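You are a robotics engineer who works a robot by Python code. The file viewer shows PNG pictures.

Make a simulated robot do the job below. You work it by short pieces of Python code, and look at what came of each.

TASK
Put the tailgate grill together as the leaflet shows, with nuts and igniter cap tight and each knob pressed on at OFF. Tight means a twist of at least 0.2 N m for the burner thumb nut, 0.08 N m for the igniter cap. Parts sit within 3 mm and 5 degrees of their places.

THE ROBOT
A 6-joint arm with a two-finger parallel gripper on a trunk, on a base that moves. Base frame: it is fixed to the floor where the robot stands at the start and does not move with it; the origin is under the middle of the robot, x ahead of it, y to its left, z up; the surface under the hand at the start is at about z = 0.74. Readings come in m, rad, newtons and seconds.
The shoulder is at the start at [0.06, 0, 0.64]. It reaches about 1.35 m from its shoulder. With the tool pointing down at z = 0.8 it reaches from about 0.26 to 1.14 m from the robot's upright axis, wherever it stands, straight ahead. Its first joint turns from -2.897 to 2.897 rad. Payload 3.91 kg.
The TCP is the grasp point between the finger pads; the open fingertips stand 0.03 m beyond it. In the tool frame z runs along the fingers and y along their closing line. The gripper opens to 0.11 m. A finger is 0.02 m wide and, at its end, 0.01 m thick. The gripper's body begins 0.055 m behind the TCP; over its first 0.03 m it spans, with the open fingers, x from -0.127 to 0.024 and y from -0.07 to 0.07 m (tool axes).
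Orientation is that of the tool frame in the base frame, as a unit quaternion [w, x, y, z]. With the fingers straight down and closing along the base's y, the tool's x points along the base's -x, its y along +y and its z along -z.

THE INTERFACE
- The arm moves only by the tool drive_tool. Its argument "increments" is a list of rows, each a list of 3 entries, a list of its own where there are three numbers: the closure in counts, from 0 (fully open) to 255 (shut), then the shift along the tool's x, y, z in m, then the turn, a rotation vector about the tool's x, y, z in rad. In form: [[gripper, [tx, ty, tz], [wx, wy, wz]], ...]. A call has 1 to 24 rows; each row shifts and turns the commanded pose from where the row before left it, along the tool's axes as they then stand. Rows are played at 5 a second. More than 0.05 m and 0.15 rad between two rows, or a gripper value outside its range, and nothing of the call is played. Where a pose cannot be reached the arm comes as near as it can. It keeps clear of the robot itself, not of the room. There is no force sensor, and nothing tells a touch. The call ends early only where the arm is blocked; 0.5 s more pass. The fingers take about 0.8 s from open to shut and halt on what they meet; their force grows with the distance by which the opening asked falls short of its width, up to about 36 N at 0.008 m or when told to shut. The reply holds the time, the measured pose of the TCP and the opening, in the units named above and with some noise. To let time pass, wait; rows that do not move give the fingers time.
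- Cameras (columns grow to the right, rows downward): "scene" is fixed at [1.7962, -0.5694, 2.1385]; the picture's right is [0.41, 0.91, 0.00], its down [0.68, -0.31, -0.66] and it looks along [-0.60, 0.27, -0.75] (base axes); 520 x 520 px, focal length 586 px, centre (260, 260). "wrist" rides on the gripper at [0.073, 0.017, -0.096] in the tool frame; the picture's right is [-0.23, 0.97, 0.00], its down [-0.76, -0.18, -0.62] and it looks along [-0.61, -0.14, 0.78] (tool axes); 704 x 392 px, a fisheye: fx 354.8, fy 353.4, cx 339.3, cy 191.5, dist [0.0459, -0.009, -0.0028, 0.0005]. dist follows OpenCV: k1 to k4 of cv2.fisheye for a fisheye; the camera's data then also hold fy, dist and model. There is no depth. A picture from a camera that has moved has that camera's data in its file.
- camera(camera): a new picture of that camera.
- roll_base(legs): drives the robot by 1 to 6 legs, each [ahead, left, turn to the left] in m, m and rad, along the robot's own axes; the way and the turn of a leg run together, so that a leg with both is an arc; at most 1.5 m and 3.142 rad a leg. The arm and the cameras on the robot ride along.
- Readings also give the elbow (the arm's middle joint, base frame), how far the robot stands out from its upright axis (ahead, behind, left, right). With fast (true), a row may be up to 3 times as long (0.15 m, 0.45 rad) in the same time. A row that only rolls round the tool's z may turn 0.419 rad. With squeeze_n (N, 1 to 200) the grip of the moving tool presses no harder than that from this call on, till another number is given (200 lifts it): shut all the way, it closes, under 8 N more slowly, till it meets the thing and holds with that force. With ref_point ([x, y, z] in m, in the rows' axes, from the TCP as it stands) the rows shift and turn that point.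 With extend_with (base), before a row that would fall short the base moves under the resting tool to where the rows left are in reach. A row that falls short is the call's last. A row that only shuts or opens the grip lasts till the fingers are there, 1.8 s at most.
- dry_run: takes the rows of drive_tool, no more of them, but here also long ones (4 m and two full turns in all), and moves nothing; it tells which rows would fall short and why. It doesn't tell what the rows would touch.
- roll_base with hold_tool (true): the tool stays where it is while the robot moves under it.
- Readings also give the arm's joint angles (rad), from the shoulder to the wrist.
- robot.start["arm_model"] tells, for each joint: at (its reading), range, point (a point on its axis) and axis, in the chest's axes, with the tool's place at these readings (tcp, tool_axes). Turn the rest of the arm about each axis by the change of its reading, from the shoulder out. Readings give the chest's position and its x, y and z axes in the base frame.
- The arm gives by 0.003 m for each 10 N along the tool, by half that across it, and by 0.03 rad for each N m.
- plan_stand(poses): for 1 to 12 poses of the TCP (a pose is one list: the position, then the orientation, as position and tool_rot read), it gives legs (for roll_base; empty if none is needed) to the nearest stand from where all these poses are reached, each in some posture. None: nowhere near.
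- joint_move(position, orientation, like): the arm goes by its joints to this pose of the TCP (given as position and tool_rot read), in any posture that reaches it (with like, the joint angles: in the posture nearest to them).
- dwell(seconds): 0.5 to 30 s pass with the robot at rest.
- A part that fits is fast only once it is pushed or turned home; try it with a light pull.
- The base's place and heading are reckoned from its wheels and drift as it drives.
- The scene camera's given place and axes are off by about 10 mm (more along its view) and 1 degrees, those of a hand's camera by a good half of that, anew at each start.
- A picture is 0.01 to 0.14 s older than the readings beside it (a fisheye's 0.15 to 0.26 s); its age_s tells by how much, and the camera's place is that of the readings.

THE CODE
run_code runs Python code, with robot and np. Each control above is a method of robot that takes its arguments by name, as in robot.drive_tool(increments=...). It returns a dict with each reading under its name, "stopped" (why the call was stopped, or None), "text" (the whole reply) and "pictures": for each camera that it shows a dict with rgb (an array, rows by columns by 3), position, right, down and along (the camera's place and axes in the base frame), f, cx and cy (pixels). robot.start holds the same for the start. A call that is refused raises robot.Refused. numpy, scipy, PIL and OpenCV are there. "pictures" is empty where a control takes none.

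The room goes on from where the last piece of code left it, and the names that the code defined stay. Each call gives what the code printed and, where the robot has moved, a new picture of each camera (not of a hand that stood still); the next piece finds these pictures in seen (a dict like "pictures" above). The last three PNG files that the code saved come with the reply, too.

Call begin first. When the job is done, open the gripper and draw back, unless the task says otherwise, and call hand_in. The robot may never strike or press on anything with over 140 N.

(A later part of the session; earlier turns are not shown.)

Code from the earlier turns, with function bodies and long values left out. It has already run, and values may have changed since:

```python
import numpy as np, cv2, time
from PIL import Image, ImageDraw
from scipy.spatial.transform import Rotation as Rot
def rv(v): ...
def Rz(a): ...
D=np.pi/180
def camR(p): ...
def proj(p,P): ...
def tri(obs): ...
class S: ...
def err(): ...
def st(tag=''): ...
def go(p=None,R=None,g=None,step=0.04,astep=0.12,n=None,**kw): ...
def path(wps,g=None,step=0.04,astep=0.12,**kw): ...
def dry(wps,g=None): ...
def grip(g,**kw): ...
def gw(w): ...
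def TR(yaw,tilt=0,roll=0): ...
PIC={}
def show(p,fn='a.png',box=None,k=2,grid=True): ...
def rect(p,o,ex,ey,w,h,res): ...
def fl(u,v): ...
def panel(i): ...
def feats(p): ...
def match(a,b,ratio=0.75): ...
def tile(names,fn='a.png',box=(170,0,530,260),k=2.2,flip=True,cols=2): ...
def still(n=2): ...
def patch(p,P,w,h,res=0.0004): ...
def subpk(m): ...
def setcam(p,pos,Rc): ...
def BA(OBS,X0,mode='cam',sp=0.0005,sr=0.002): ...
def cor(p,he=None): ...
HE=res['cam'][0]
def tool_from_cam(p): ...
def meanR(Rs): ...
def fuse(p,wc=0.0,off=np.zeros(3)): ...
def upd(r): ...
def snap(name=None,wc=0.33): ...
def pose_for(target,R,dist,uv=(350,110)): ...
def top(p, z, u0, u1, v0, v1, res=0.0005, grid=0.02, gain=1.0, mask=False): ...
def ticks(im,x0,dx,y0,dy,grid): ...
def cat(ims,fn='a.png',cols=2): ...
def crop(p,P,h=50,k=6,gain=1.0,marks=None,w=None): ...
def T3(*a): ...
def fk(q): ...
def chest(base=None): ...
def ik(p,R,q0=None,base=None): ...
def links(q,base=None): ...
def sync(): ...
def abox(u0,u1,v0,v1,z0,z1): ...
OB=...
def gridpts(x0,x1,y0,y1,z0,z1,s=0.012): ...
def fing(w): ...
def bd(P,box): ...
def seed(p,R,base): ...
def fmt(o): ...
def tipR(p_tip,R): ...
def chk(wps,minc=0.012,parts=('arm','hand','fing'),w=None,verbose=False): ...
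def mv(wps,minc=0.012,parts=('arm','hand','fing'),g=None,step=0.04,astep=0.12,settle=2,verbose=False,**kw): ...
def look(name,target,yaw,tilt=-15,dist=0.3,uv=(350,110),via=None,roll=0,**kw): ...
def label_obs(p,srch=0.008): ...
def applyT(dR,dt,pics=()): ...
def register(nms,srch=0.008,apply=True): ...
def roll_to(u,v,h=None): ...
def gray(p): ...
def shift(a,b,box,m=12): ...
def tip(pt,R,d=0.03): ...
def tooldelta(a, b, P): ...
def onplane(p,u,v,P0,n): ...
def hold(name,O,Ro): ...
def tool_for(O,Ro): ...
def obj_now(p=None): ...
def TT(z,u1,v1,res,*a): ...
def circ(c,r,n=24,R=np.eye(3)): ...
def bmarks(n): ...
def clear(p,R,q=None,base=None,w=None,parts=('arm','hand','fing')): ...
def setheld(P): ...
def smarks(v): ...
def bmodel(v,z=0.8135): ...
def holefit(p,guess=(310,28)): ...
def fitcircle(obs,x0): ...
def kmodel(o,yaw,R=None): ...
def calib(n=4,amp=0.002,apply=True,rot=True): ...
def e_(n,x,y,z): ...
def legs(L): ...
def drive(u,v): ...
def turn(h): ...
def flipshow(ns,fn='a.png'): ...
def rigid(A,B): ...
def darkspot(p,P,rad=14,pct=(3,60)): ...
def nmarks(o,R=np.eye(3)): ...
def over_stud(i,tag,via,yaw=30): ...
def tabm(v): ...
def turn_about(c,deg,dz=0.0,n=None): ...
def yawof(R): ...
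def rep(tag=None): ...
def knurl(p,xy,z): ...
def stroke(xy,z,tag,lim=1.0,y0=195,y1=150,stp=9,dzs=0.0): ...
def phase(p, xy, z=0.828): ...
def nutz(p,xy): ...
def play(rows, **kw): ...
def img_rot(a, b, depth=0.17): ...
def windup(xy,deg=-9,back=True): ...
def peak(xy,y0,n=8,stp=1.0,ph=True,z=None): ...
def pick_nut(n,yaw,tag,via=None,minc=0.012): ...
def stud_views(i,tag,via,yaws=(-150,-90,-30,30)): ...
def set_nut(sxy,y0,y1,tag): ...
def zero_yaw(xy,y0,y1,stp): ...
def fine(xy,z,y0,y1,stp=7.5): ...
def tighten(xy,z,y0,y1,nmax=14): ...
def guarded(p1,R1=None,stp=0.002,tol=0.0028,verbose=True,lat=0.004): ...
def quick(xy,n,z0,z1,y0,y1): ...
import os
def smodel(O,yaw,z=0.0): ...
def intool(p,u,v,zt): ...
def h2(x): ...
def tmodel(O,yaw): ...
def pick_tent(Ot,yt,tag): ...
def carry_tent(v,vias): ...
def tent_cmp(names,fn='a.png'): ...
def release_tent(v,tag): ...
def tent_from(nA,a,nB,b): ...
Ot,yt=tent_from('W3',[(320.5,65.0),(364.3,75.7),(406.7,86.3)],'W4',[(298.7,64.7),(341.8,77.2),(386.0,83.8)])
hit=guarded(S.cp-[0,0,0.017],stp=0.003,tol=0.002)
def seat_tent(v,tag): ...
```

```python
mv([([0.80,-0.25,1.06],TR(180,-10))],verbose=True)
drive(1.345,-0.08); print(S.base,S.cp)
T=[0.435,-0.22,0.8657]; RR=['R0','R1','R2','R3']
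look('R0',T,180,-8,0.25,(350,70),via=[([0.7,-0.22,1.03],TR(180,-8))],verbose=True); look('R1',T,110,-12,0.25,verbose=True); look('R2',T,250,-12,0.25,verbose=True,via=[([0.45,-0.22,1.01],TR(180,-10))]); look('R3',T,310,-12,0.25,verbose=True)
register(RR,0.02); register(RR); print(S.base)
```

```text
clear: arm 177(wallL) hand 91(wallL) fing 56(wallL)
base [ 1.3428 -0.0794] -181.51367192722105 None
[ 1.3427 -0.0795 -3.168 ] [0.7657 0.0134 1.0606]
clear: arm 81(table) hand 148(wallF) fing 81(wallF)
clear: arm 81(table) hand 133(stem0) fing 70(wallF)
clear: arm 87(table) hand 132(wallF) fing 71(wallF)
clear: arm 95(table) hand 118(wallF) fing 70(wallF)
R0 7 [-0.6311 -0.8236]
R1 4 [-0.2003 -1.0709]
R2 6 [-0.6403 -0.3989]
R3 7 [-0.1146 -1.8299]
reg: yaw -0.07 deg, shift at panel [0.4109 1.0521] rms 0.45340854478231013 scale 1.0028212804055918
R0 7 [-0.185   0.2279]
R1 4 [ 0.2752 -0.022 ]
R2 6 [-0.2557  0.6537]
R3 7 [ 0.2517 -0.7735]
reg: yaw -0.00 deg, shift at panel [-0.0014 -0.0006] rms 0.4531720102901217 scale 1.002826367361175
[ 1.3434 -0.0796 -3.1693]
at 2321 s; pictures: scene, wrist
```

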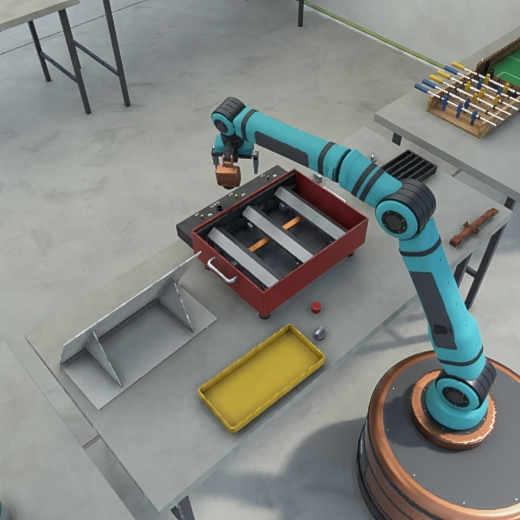

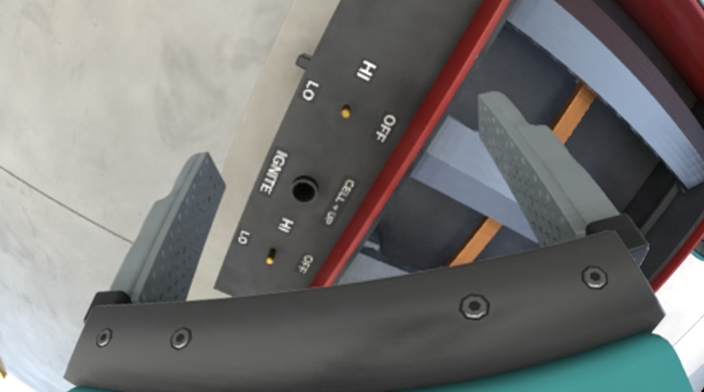

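```python
mv([([0.6,-0.15,1.03],TR(240,-10)),([0.68,0.25,1.0],TR(180,-15))],verbose=True)
look('X0',[0.645,0.35,0.775],180,-20,0.30,(350,90),verbose=True)
look('X1',[0.645,0.20,0.775],100,-20,0.22,(350,70),verbose=True,via=[([0.62,0.3,0.98],TR(140,-15))])
look('X2',[0.645,0.50,0.775],100,-15,0.22,(350,70),verbose=True)
look('X3',[0.645,0.20,0.76],100,30,0.22,(350,90),verbose=True,via=[([0.645,0.3,0.96],TR(100,0))])
cat([Image.fromarray(PIC[n]['rgb']).resize((1056,588),Image.BICUBIC) for n in ['X0','X1','X2','X3']],'a.png',2)
```

```text
clear: arm 116(table) hand 123(wallF) fing 75(wallF)
clear: arm 120(table) hand 155(batt) fing 141(grates)
clear: arm 121(table) hand 91(grates) fing 61(grates)
clear: arm 108(table) hand 89(tabL) fing 54(tabL)
clear: arm 48(hL) hand -7(hL) fing 38(grates)
Traceback (most recent call last):
  File "code155", line 6, in <module>
    look('X3',[0.645,0.20,0.76],100,30,0.22,(350,90),verbose=True,via=[([0.645,0.3,0.96],TR(100,0))])
    ~~~~^^^^^^^^^^^^^^^^^^^^^^^^^^^^^^^^^^^^^^^^^^^^^^^^^^^^^^^^^^^^^^^^^^^^^^^^^^^^^^^^^^^^^^^^^^^^^
  File "code32", line 24, in look
    mv((via or [])+[(tp,R)],**kw); return snap(name)
    ~~^^^^^^^^^^^^^^^^^^^^^^^^^^^
  File "code32", line 18, in mv
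    chk(wps,minc,parts,None if g is None else max(S.w,0.11*(1-g/255)),verbose)
    ~~~^^^^^^^^^^^^^^^^^^^^^^^^^^^^^^^^^^^^^^^^^^^^^^^^^^^^^^^^^^^^^^^^^^^^^^^
  File "code32", line 15, in chk
    if v[0]<minc: raise RuntimeError('clearance %s %s'%(k,v))
                  ^^^^^^^^^^^^^^^^^^^^^^^^^^^^^^^^^^^^^^^^^^^
RuntimeError: clearance hand (np.float64(-0.006724837815171081), 'hL', array([0.6593, 0.1356, 0.8491]))
at 2335 s; pictures: scene, wrist
```

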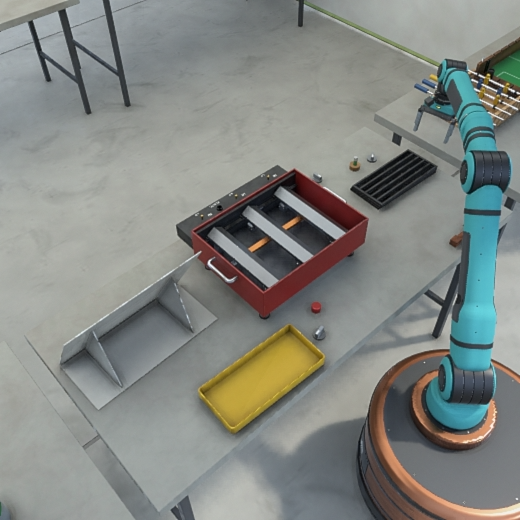

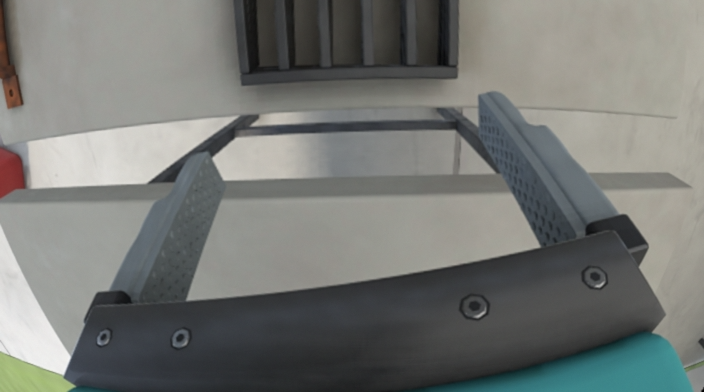

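```python
look('X3',[0.715,0.22,0.76],165,30,0.22,(350,90),verbose=True,via=[([0.7,0.35,0.96],TR(130,0))])
look('X4',[0.715,0.47,0.76],165,30,0.22,(350,90),verbose=True)
cat([Image.fromarray(PIC[n]['rgb']).resize((1056,588),Image.BICUBIC).point(lambda x:255*(x/255)**0.65) for n in ['X0','X1','X2','X3','X4']],'a.png',2)
```

```text
clear: arm 115(table) hand 107(tabL) fing 43(grates)
clear: arm 142(tabL) hand 89(tabL) fing 21(tabL)
at 2341 s; pictures: scene, wrist
```

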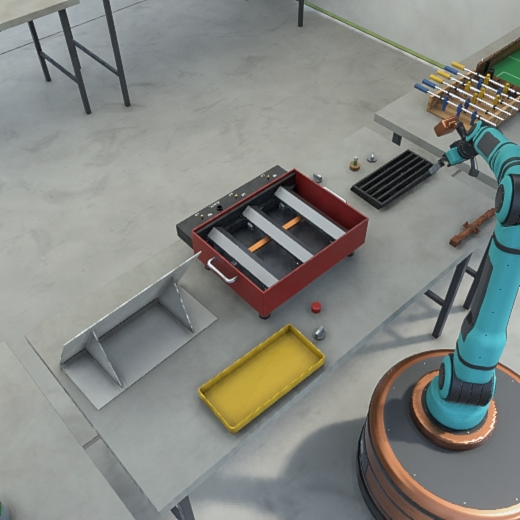

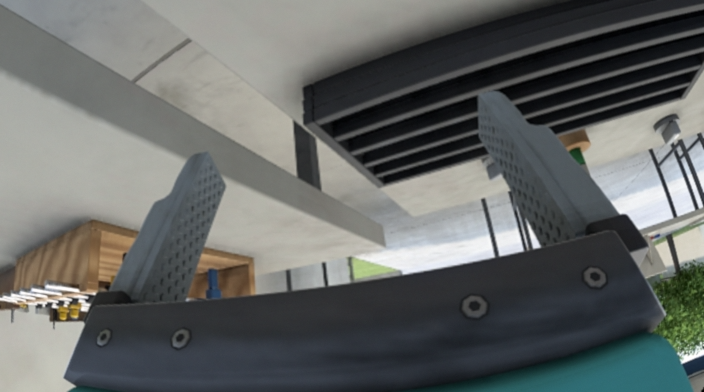

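```python
def gam(n,k=1.5,g=0.6):
    a=(255*(PIC[n]['rgb']/255.)**g).astype(np.uint8)[:300]
    return Image.fromarray(a).resize((int(704*k),int(300*k)),Image.BICUBIC)
cat([gam(n) for n in ['X0','X1','X2','X3','X4']],'b.png',2)
print(os.path.getsize('a.png'),os.path.getsize('b.png'))
```

```text
2803348 2069423
at 2341 s; pictures: none, as the robot has not moved
```

```python
cat([gam(n,2) for n in ['X0']],'a.png',1); cat([gam(n,1.6) for n in ['X1','X2']],'b.png',1); cat([gam(n,1.6) for n in ['X3','X4']],'c.png',1)
```

```text
at 2341 s; pictures: a.png, b.png, c.png
```

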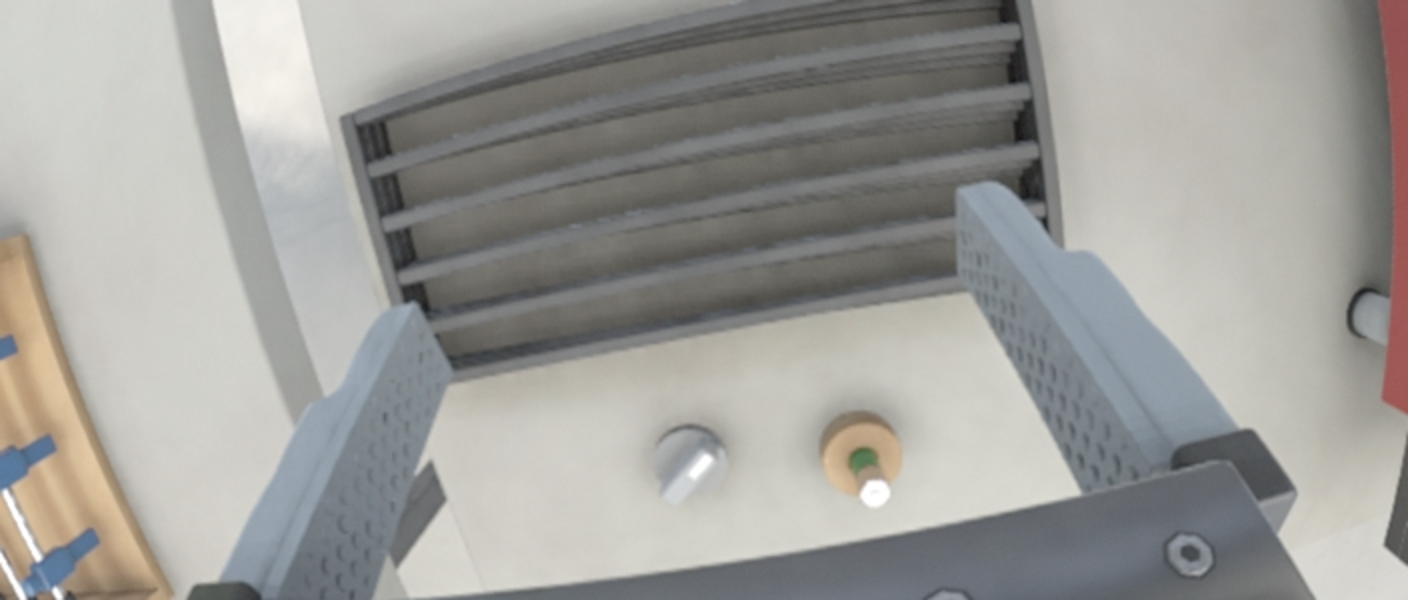

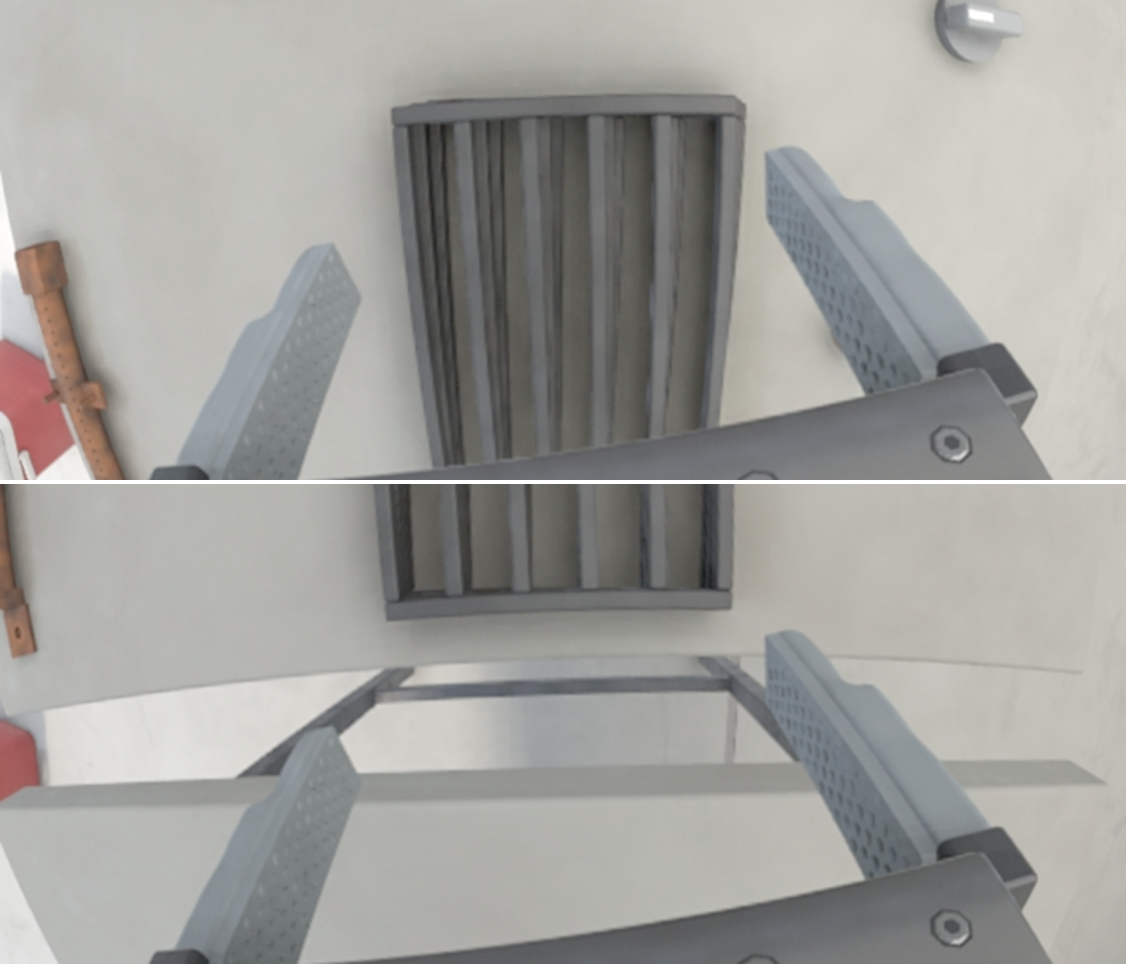

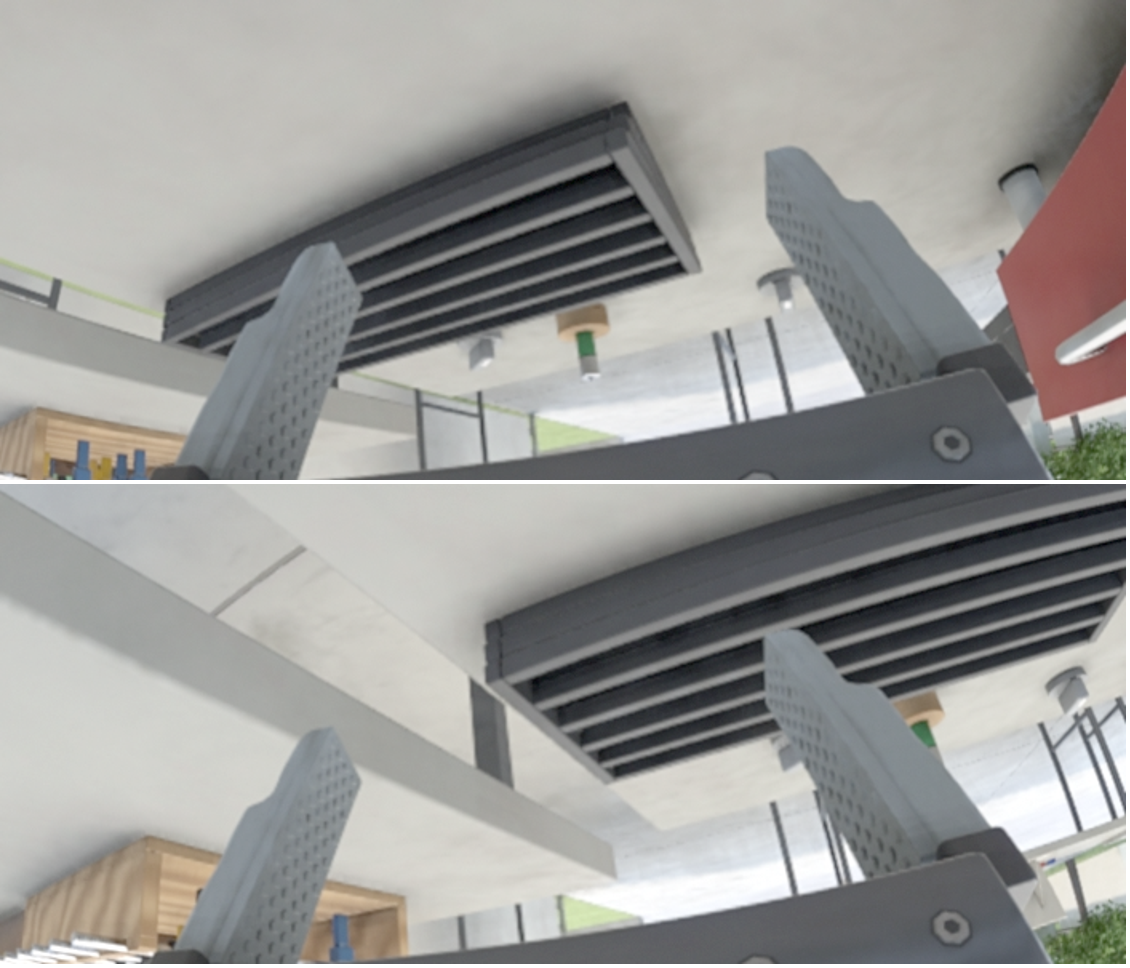

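```python
cat([crop('X1',(255,72),20,9,1.8,w=25),crop('X1',(457,68),20,9,1.8,w=25),crop('X2',(250,78),20,9,1.8,w=25),crop('X2',(450,72),20,9,1.8,w=25),
     crop('X3',(387,82),25,9,2.2,w=25),crop('X3',(430,163),25,9,2.2,w=25),crop('X4',(310,106),25,9,2.2,w=25),crop('X4',(385,180),25,9,2.2,w=25)],'a.png',4)
```

```text
at 2341 s; pictures: a.png
```

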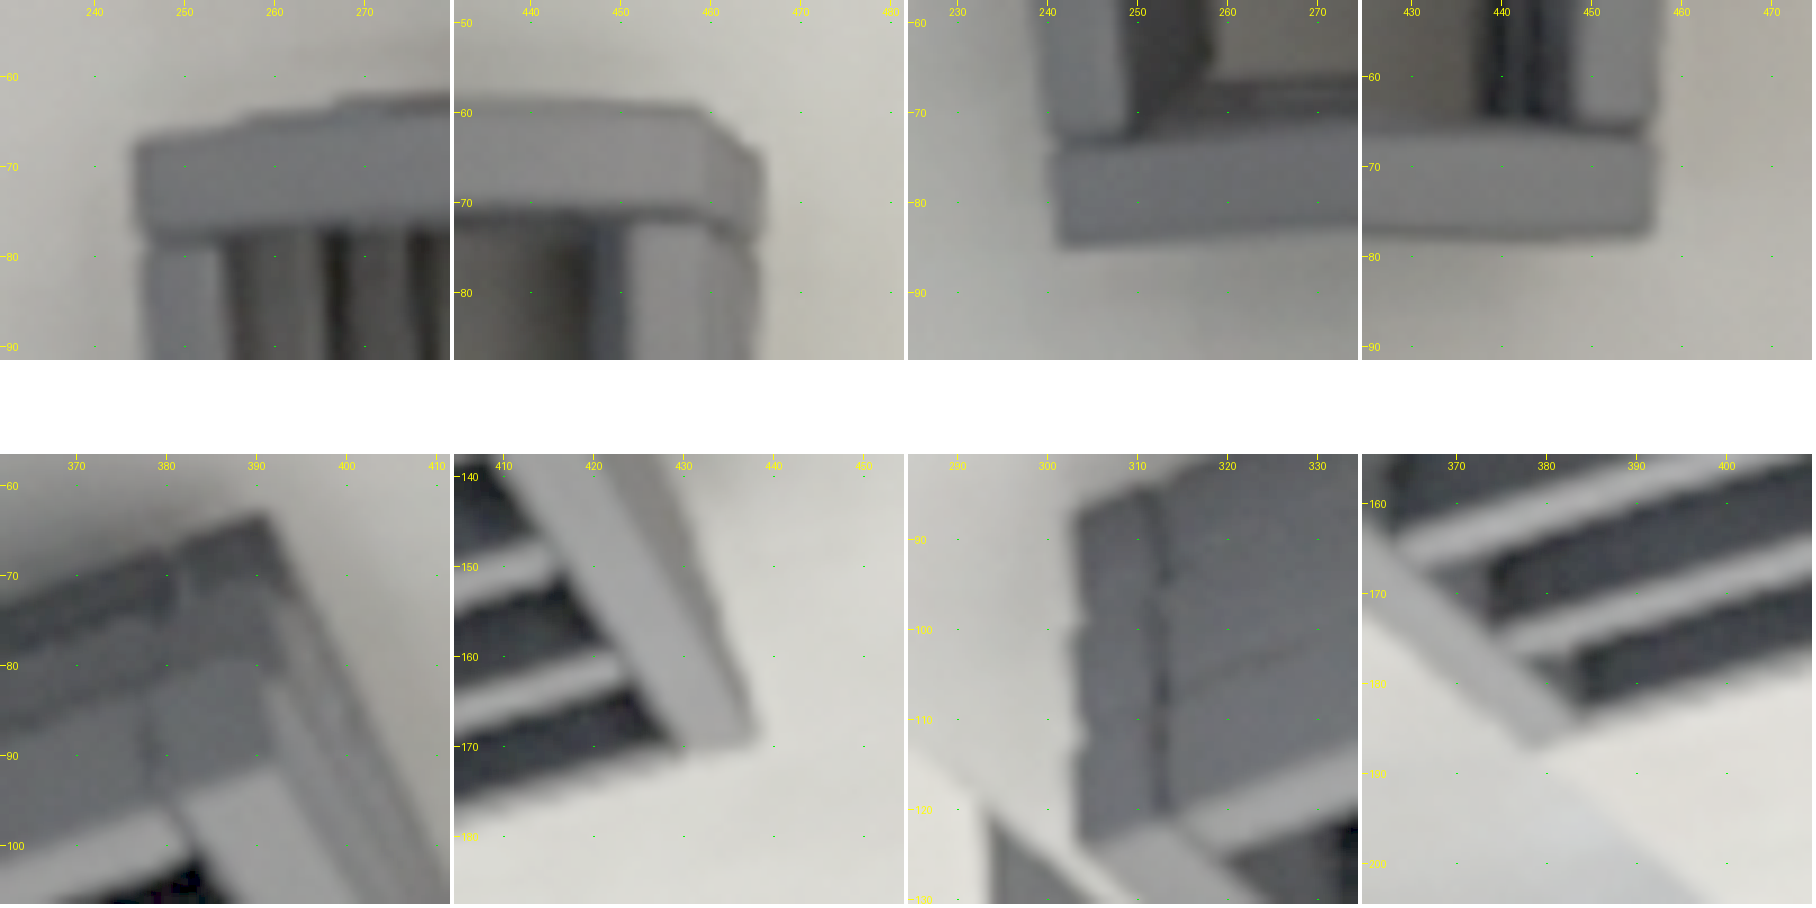

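```python
A_=T3('X1',244.3,67.3,'X3',392.5,90.7); B_=T3('X1',459.7,59.3,'X3',438.5,169.5); C_=T3('X2',241,85.3,'X4',303,124.5); D_=T3('X2',457,78,'X4',378.5,187.5)
print(np.linalg.norm(A_-B_),np.linalg.norm(C_-D_),np.linalg.norm(A_-C_),np.linalg.norm(B_-D_))
zg=np.mean([A_[2],B_[2],C_[2],D_[2]]); print(zg)
cat([top('X0',zg,0.55,0.74,0.17,0.52,0.0003,gain=1.8),top('X1',zg,0.55,0.74,0.17,0.52,0.0003,gain=1.8)],'a.png',1)
```

```text
[713.5 193.  769.6] [0.2, 0.2]
[577.6 193.7 769.9] [0.8, 0.5]
[715.5 504.3 770.2] [0.1, 0.1]
[578.2 505.1 770.1] [0.3, 0.2]
0.1358793891186004 0.13727804343882435 0.3112985644269199 0.3114406257382469
0.7699560123938418
at 2341 s; pictures: a.png
```

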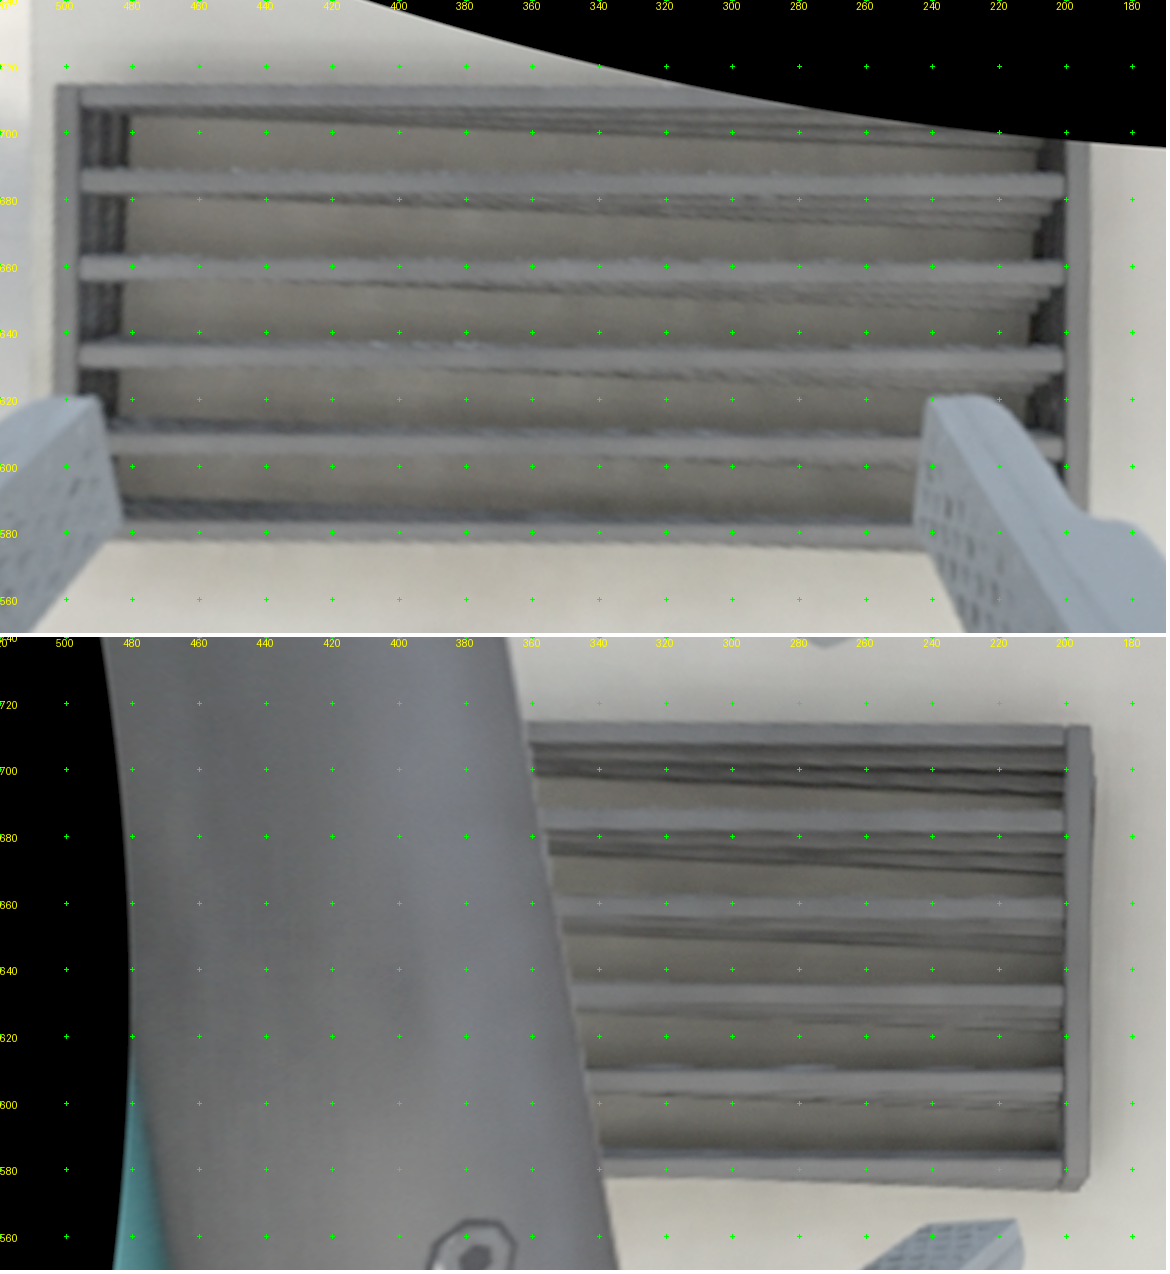

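```python
OB['grates']=abox(0.572,0.717,0.19,0.506,0.74,0.771)
mv([([0.75,0.35,1.0],TR(170,0)),([0.74,0.0,1.04],TR(180,-15))],verbose=True)
cor={'BL':[0.7975,-0.01,0.9005],'FL':[0.483,-0.01,0.9005],'FR':[0.483,-0.43,0.9005],'BR':[0.7975,-0.43,0.9005]}
for k,t in [('BL',-20),('FL',-12),('FR',-10),('BR',-20)]:
    look('Y'+k,cor[k],180,t,0.21,(350,80),verbose=True,via=[(S.cp+[0,0,0.015],S.cR)])
cat([top('Y'+k,0.9005,cor[k][0]-0.025,cor[k][0]+0.025,cor[k][1]-0.035,cor[k][1]+0.035,0.0001,grid=0.005,gain=1.4) for k in ['BL','BR','FL','FR']],'a.png',2)
```

```text
clear: arm 166(table) hand 114(tabL) fing 44(tabL)
clear: arm 177(wallL) hand 96(wallL) fing 73(wallB)
Traceback (most recent call last):
  File "code161", line 6, in <module>
    look('Y'+k,cor[k],180,t,0.21,(350,80),verbose=True,via=[(S.cp+[0,0,0.015],S.cR)])
    ~~~~^^^^^^^^^^^^^^^^^^^^^^^^^^^^^^^^^^^^^^^^^^^^^^^^^^^^^^^^^^^^^^^^^^^^^^^^^^^^^
  File "code32", line 24, in look
    mv((via or [])+[(tp,R)],**kw); return snap(name)
                                          ~~~~^^^^^^
  File "code21", line 18, in snap
    a,Ra=tool_from_cam(p); a=S.BR@a+S.Bt-HB; Ra=S.BR@Ra
         ~~~~~~~~~~~~~^^^
  File "code20", line 5, in tool_from_cam
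    q=cor(p); R=camR(q)@CRt.T; return q['position']-R@CTt,R
TypeError: 'dict' object is not callable
at 2346 s; pictures: scene, wrist
```

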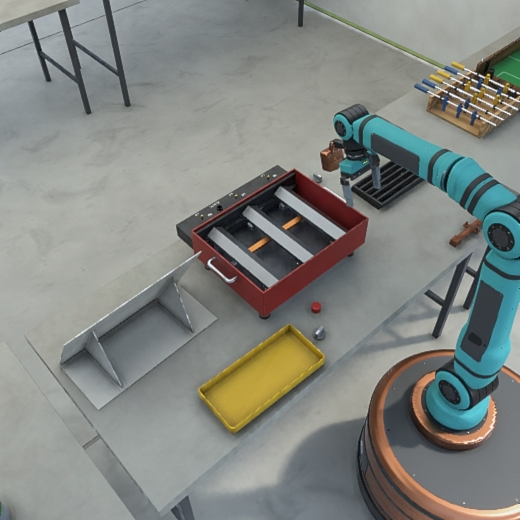

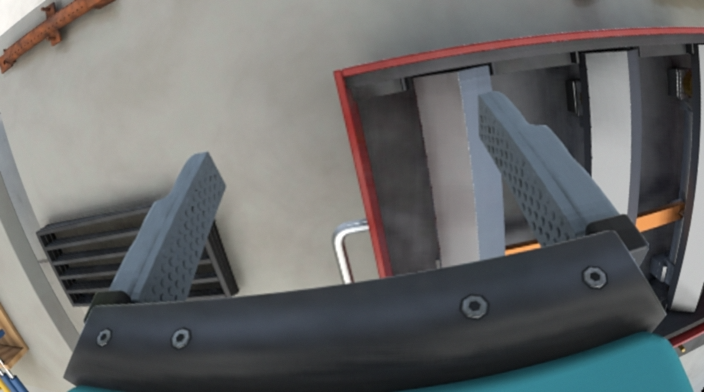

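```python
import linecache,gc,types
CORN=cor
ks=[k for k in linecache.cache if k.startswith('code')]; print(len(ks),ks[:5])
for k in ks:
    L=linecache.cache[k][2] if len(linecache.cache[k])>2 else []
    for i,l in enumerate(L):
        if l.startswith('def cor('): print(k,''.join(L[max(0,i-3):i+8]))
print([o for o in gc.get_objects() if isinstance(o,types.FunctionType) and o.__name__=='cor'])
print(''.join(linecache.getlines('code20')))
```

```text
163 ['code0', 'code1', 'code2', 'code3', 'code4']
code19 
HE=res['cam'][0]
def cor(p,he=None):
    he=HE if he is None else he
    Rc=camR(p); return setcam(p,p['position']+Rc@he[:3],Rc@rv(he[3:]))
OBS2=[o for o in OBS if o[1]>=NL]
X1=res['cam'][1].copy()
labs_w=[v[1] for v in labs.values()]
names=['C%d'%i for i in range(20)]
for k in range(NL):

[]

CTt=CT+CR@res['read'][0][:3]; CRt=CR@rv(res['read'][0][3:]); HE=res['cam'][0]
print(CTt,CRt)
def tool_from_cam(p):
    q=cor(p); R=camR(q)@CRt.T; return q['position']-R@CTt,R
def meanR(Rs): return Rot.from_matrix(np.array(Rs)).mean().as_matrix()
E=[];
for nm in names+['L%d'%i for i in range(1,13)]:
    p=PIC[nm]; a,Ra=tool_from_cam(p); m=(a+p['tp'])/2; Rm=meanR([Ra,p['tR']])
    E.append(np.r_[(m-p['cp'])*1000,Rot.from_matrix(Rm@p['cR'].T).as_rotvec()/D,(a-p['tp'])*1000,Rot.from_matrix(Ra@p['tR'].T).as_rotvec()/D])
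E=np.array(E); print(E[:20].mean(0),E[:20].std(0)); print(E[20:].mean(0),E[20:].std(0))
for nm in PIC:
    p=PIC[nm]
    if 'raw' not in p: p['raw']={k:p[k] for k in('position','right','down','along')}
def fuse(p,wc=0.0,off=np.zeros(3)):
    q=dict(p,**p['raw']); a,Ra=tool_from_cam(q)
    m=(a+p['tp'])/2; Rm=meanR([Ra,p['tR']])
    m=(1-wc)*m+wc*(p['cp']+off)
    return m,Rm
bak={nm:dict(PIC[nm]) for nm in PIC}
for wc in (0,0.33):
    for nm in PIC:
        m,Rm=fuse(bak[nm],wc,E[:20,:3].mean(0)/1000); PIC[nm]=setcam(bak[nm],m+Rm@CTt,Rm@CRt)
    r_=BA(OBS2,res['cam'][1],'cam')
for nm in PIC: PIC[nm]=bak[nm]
at 2346 s; pictures: none, as the robot has not moved
```

```python
def cor(p,he=None):
    he=HE if he is None else he
    Rc=camR(p); return setcam(p,p['position']+Rc@he[:3],Rc@rv(he[3:]))
import ast,dis
G=globals(); used={}
def gl(c):
    s={i.argval for i in dis.get_instructions(c) if i.opname=='LOAD_GLOBAL'}
    for k in c.co_consts:
        if isinstance(k,types.CodeType): s|=gl(k)
    return s
for n_,f_ in list(G.items()):
    if isinstance(f_,types.FunctionType) and f_.__code__.co_filename.startswith('code') and int(f_.__code__.co_filename[4:])<112:
        for x in gl(f_.__code__): used.setdefault(x,[]).append(n_)
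asg=set()
for k in ks:
    if int(k[4:])>=112:
        try: t_=ast.parse(''.join(linecache.getlines(k)))
        except: continue
        for node in t_.body:
            if isinstance(node,ast.FunctionDef): asg.add(node.name); continue
            for x in ast.walk(node):
                if isinstance(x,ast.Name) and isinstance(x.ctx,ast.Store): asg.add(x.id)
print({k:v for k,v in used.items() if k in asg}); print(HE)
print(sorted(k for k in used if k in G))
```

```text
{'cor': ['tool_from_cam']}
[-0.0007 -0.0022  0.0044 -0.015  -0.0005  0.0041]
['AM', 'AP', 'AT', 'AX', 'CR', 'CRt', 'CT', 'CTt', 'D', 'HAND', 'HB', 'Image', 'ImageDraw', 'JI', 'LABW', 'MASK', 'OB', 'PIC', 'PINL', 'PP', 'R0', 'REF', 'REFT', 'RNG', 'Rot', 'Rz', 'S', 'TR', 'US', 'VS', 'ZN', '_clear0', 'applyT', 'bd', 'bex', 'bey', 'calib', 'camR', 'cat', 'chest', 'chk', 'circ', 'clear', 'cor', 'crop', 'cv2', 'darkspot', 'eu', 'ev', 'feats', 'fine', 'fing', 'fk', 'fmt', 'go', 'gray', 'gridpts', 'grip', 'guarded', 'gw', 'hold', 'ik', 'img_rot', 'label_obs', 'least_squares', 'legs', 'lil_matrix', 'links', 'meanR', 'mkrows', 'mv', 'nmarks', 'np', 'nutz', 'obj_now', 'onz', 'patch', 'path', 'phase', 'play', 'pose_for', 'proj', 'q2R', 'ray', 'rect', 'rep', 'robot', 'rv', 'setcam', 'sift', 'snap', 'st', 'still', 'subpk', 'sxy', 'sync', 'ticks', 'tool_for', 'tool_from_cam', 'tri', 'turn_about', 'upd', 'w0t', 'yawof']
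at 2346 s; pictures: none, as the robot has not moved
```

```python
for k,t in [('BL',-20),('FL',-12),('FR',-10),('BR',-20)]:
    look('Y'+k,CORN[k],180,t,0.21,(350,80),verbose=True,via=[(S.cp+[0,0,0.015],S.cR)])
cat([top('Y'+k,0.9005,CORN[k][0]-0.02,CORN[k][0]+0.02,CORN[k][1]-0.03,CORN[k][1]+0.03,0.0001,grid=0.005,gain=1.4) for k in ['BL','BR','FL','FR']],'a.png',2)
print([np.round(PIC['Y'+k]['position']-CORN[k],3) for k in CORN])
```

```text
clear: arm 177(wallL) hand 96(wallL) fing 73(wallB)
clear: arm 97(table) hand 111(wallL) fing 71(wallF)
clear: arm 77(table) hand 136(easel) fing 72(wallF)
clear: arm 75(table) hand 45(easel) fing 19(easel)
[array([ 0.005, -0.01 ,  0.209]), array([ 0.034, -0.01 ,  0.208]), array([ 0.04 , -0.011,  0.206]), array([ 0.003, -0.011,  0.211])]
at 2358 s; pictures: scene, wrist, a.png
```

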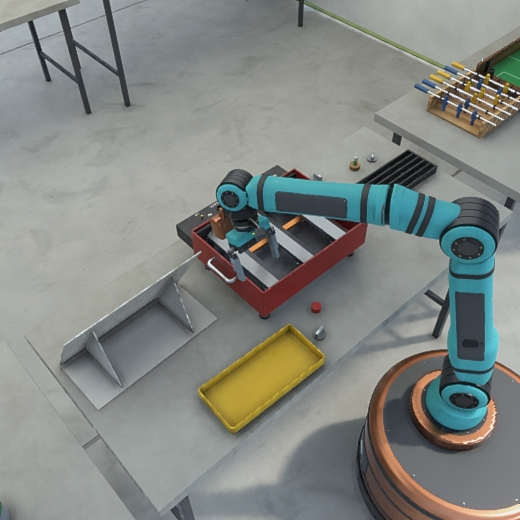

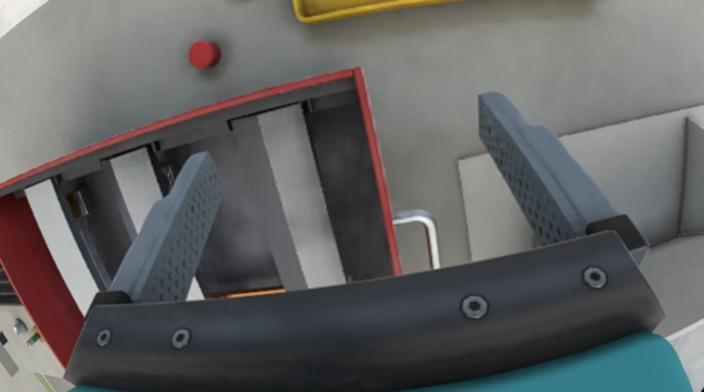

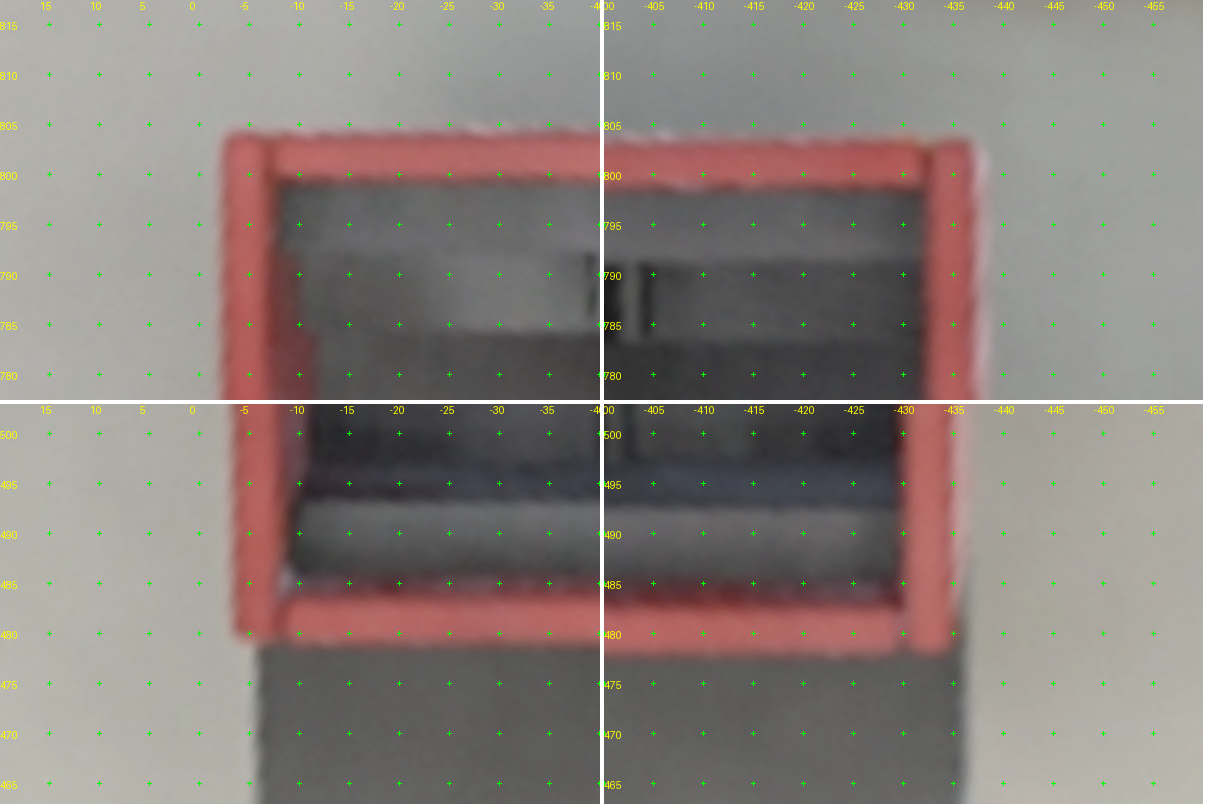

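```python
OB['wallB']=abox(0.799,0.804,-0.437,-0.003,0.79,0.9005); OB['wallR']=abox(0.478,0.804,-0.437,-0.431,0.79,0.9005); OB['wallL']=abox(0.478,0.804,-0.0085,-0.003,0.79,0.9005)
def gmodel(O,yaw=0,Ro=None):
    Q=Rz(yaw*D) if Ro is None else Ro; L=0.1555; Wd=0.0685
    def seg(a,b,n=24): return np.linspace(a,b,n)
    out=[np.concatenate([seg([-L,-Wd,0],[L,-Wd,0]),seg([L,-Wd,0],[L,Wd,0]),seg([L,Wd,0],[-L,Wd,0]),seg([-L,Wd,0],[-L,-Wd,0])])]
    for i in range(5):
        y0=-0.065+0.026*i+0.0035; y1=y0+0.019; l=L-0.0075
        out.append(np.concatenate([seg([-l,y0,0],[l,y0,0]),seg([l,y0,0],[l,y1,0],3),seg([l,y1,0],[-l,y1,0]),seg([-l,y1,0],[-l,y0,0],3)]))
    return [np.asarray(O)+x@Q.T for x in out]
GP=np.array([[x,y,z] for x in np.linspace(-.1555,.1555,20) for y in np.linspace(-.0685,.0685,6) for z in (0,-0.01)])
Og=np.array([0.6460,0.3490,0.770]); yg=89.72
mv([([0.72,-0.35,1.03],TR(180,-10)),([0.68,0.2,1.0],TR(120)),([Og[0],Og[1],0.92],TR(yg)),([Og[0],Og[1],0.82],TR(yg))],g=gw(0.094),verbose=True)
calib(4); p=snap('g1a'); print(S.w)
cat([crop(p,(350,140),140,3,1.8,marks=gmodel(Og,yg),w=220)],'a.png',1)
```

```text
clear: arm 130(easel) hand 67(easel) fing 19(grates)
calib mm [ 0.77 -0.92 -1.02] deg [-0.22 -0.13 -0.1 ]
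0.094
at 2370 s; pictures: scene, wrist, a.png
```

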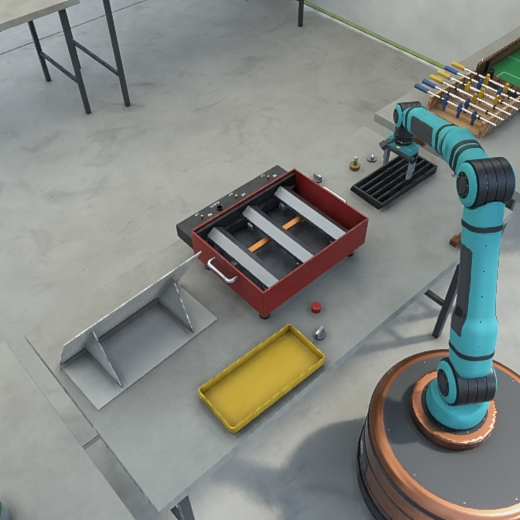

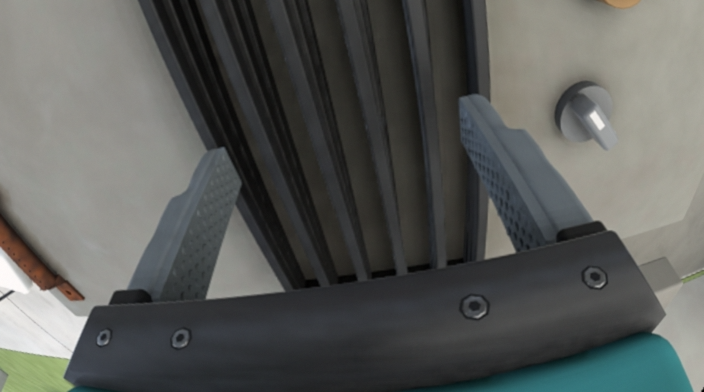

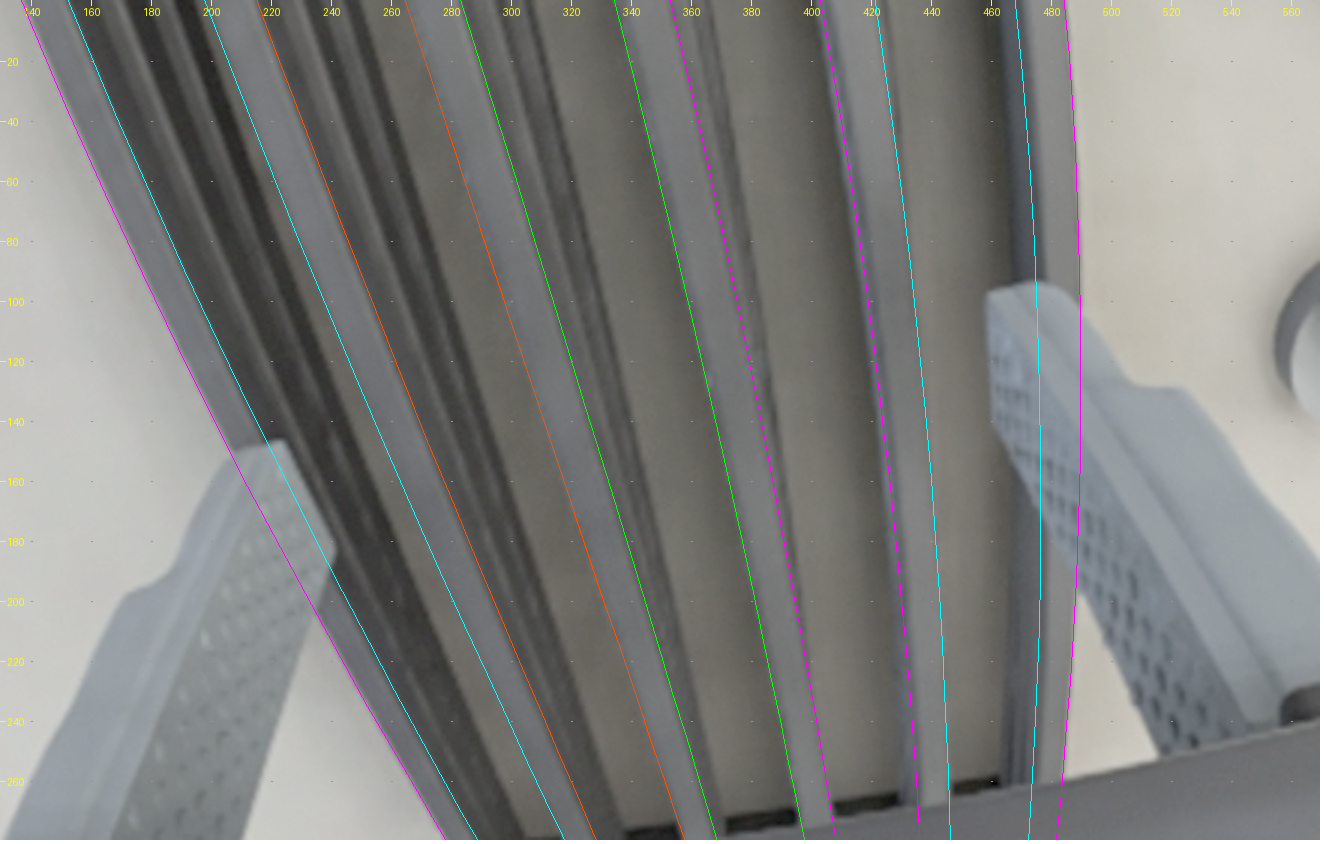

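```python
def pick_grate(Og,yg,tag):
    Rg=TR(yg); zt=Og[2]+0.0205
    go([Og[0],Og[1],zt+0.013],Rg,step=0.012); still(1); calib(4)
    hit=guarded([Og[0],Og[1],zt],stp=0.0035,tol=0.002); print(hit); assert not hit
    snap(tag+'o'); grip(255,squeeze_n=200); still(3); print(S.w)
    p=snap(tag+'c'); print(S.mp-S.cp)
    S.ho=np.array([0,0,0.0205]); S.hR=TR(0).T.copy(); setheld(GP)
    go(S.cp+[0,0,0.02],step=0.004); still(2); p=snap(tag+'l'); print(S.w,S.mp-S.cp,Rot.from_matrix(S.mR@S.cR.T).as_rotvec()/D)
    O,Ro=obj_now(tag+'l')
    cat([crop(tag+'o',(330,140),140,2,1.8,marks=gmodel(Og,yg),w=240),crop(tag+'l',(330,140),140,2,1.8,marks=gmodel(O,Ro=Ro),w=240)],'a.png',1)
pick_grate(Og,yg,'g1')
```

```text
calib mm [ 0.49  0.51 -0.03] deg [-0.24 -0.1  -0.12]
cmd 646.0 349.0 800.2 | err -0.4 0.3 0.9 | rot -0.02 0.30 -0.14 | w 94.0
cmd 645.9 349.0 796.9 | err -0.3 -0.7 0.7 | rot -0.10 0.29 -0.09 | w 94.0
cmd 645.9 349.0 793.7 | err -1.2 0.5 0.7 | rot -0.07 0.26 -0.15 | w 94.0
cmd 646.0 349.0 790.5 | err -0.5 0.7 0.3 | rot -0.05 0.24 -0.10 | w 94.0
False
0.0857
[-0.0007  0.0001 -0.0003]
0.0856 [ 0.0005 -0.0002 -0.0001] [-0.1145 -0.0137 -0.1597]
at 2382 s; pictures: scene, wrist, a.png
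```

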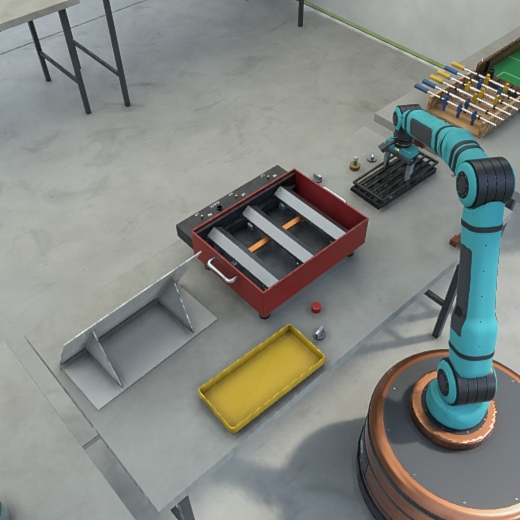

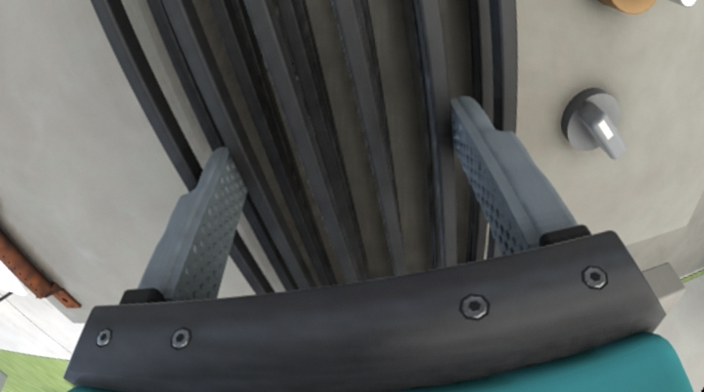

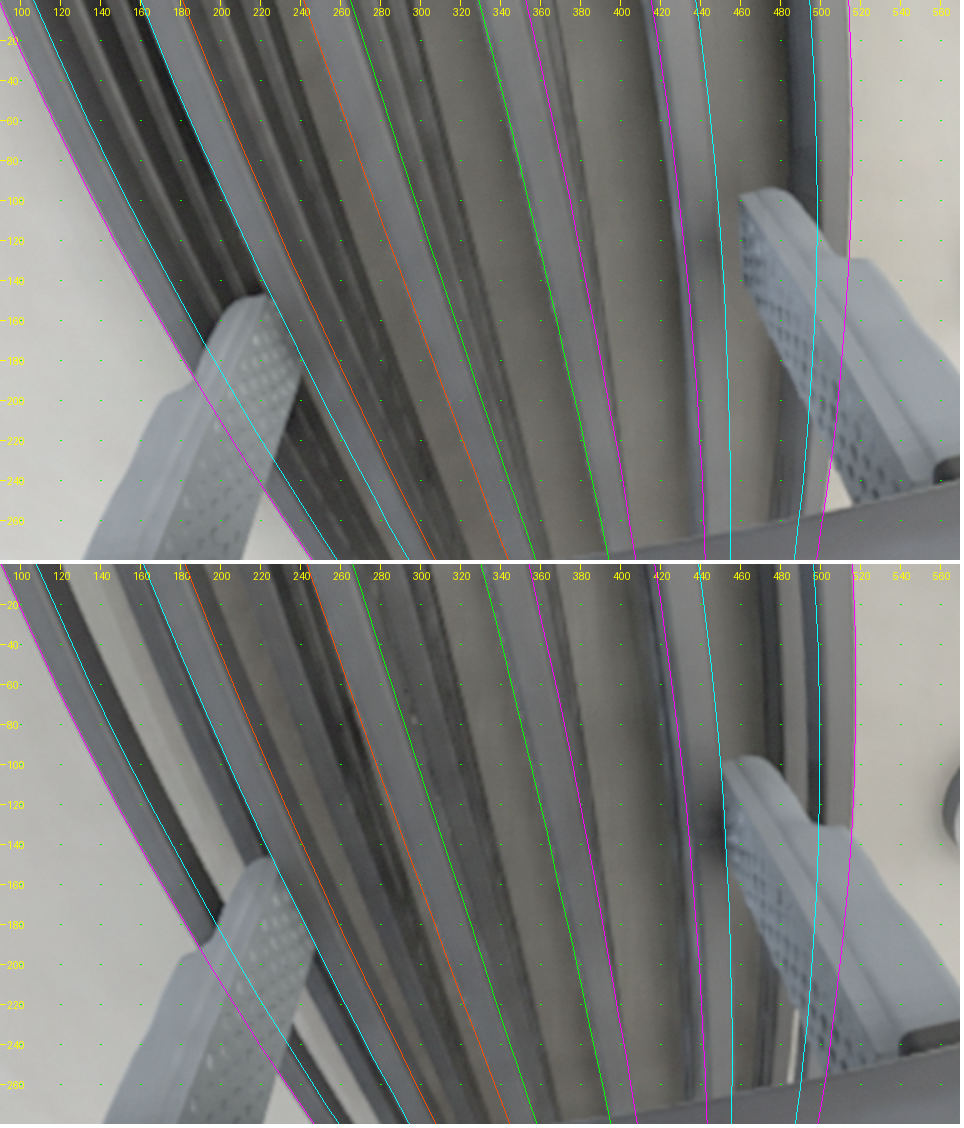

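```python
GU=0.6412; GV=-0.2197; GY=179.9
def gcmp(names,fn='a.png'):
    ims=[]
    for n in names:
        O,Ro=obj_now(n); ims.append(crop(n,(320,140),140,2,1.8,marks=gmodel(O,Ro=Ro),w=250))
    cat(ims,fn,1)
def carry_grate(dv,tag):
    Oc=np.array([GU+dv*np.sin(0.1*D),GV+dv,0.935])
    tp,Rt=tool_for(Oc,Rz(GY*D))
    go(S.cp+[0,0,0.04],step=0.015)
    mv([([S.cp[0],S.cp[1],0.98],S.cR),([0.72,0.10,0.98],TR(130)),([tp[0],min(tp[1]+0.1,-0.08),0.98],Rt),([tp[0],tp[1],0.98],Rt),(tp,Rt)],verbose=True,step=0.025,astep=0.07)
    calib(4); go(tp-[0,0,0.019],Rt,step=0.008); still(1); calib(4); snap(tag+'h'); print(obj_now(tag+'h')[0],S.w)
carry_grate(-0.1397,'g1')
gcmp(['g1h'])
r=robot.camera(camera='scene'); Image.fromarray(r['pictures']['scene']['rgb']).crop((170,150,390,330)).resize((880,720),Image.BICUBIC).save('b.png')
```

```text
clear: arm 127(easel) hand 88(easel) fing 31(wallR) held 25(wallF)
calib mm [-0.38 -0.66 -0.58] deg [ 0.02  0.47 -0.18]
calib mm [ 0.19 -0.13 -0.14] deg [0.08 0.3  0.31]
[ 0.6416 -0.3589  0.9164] 0.0856
at 2404 s; pictures: scene, wrist, a.png, b.png
```

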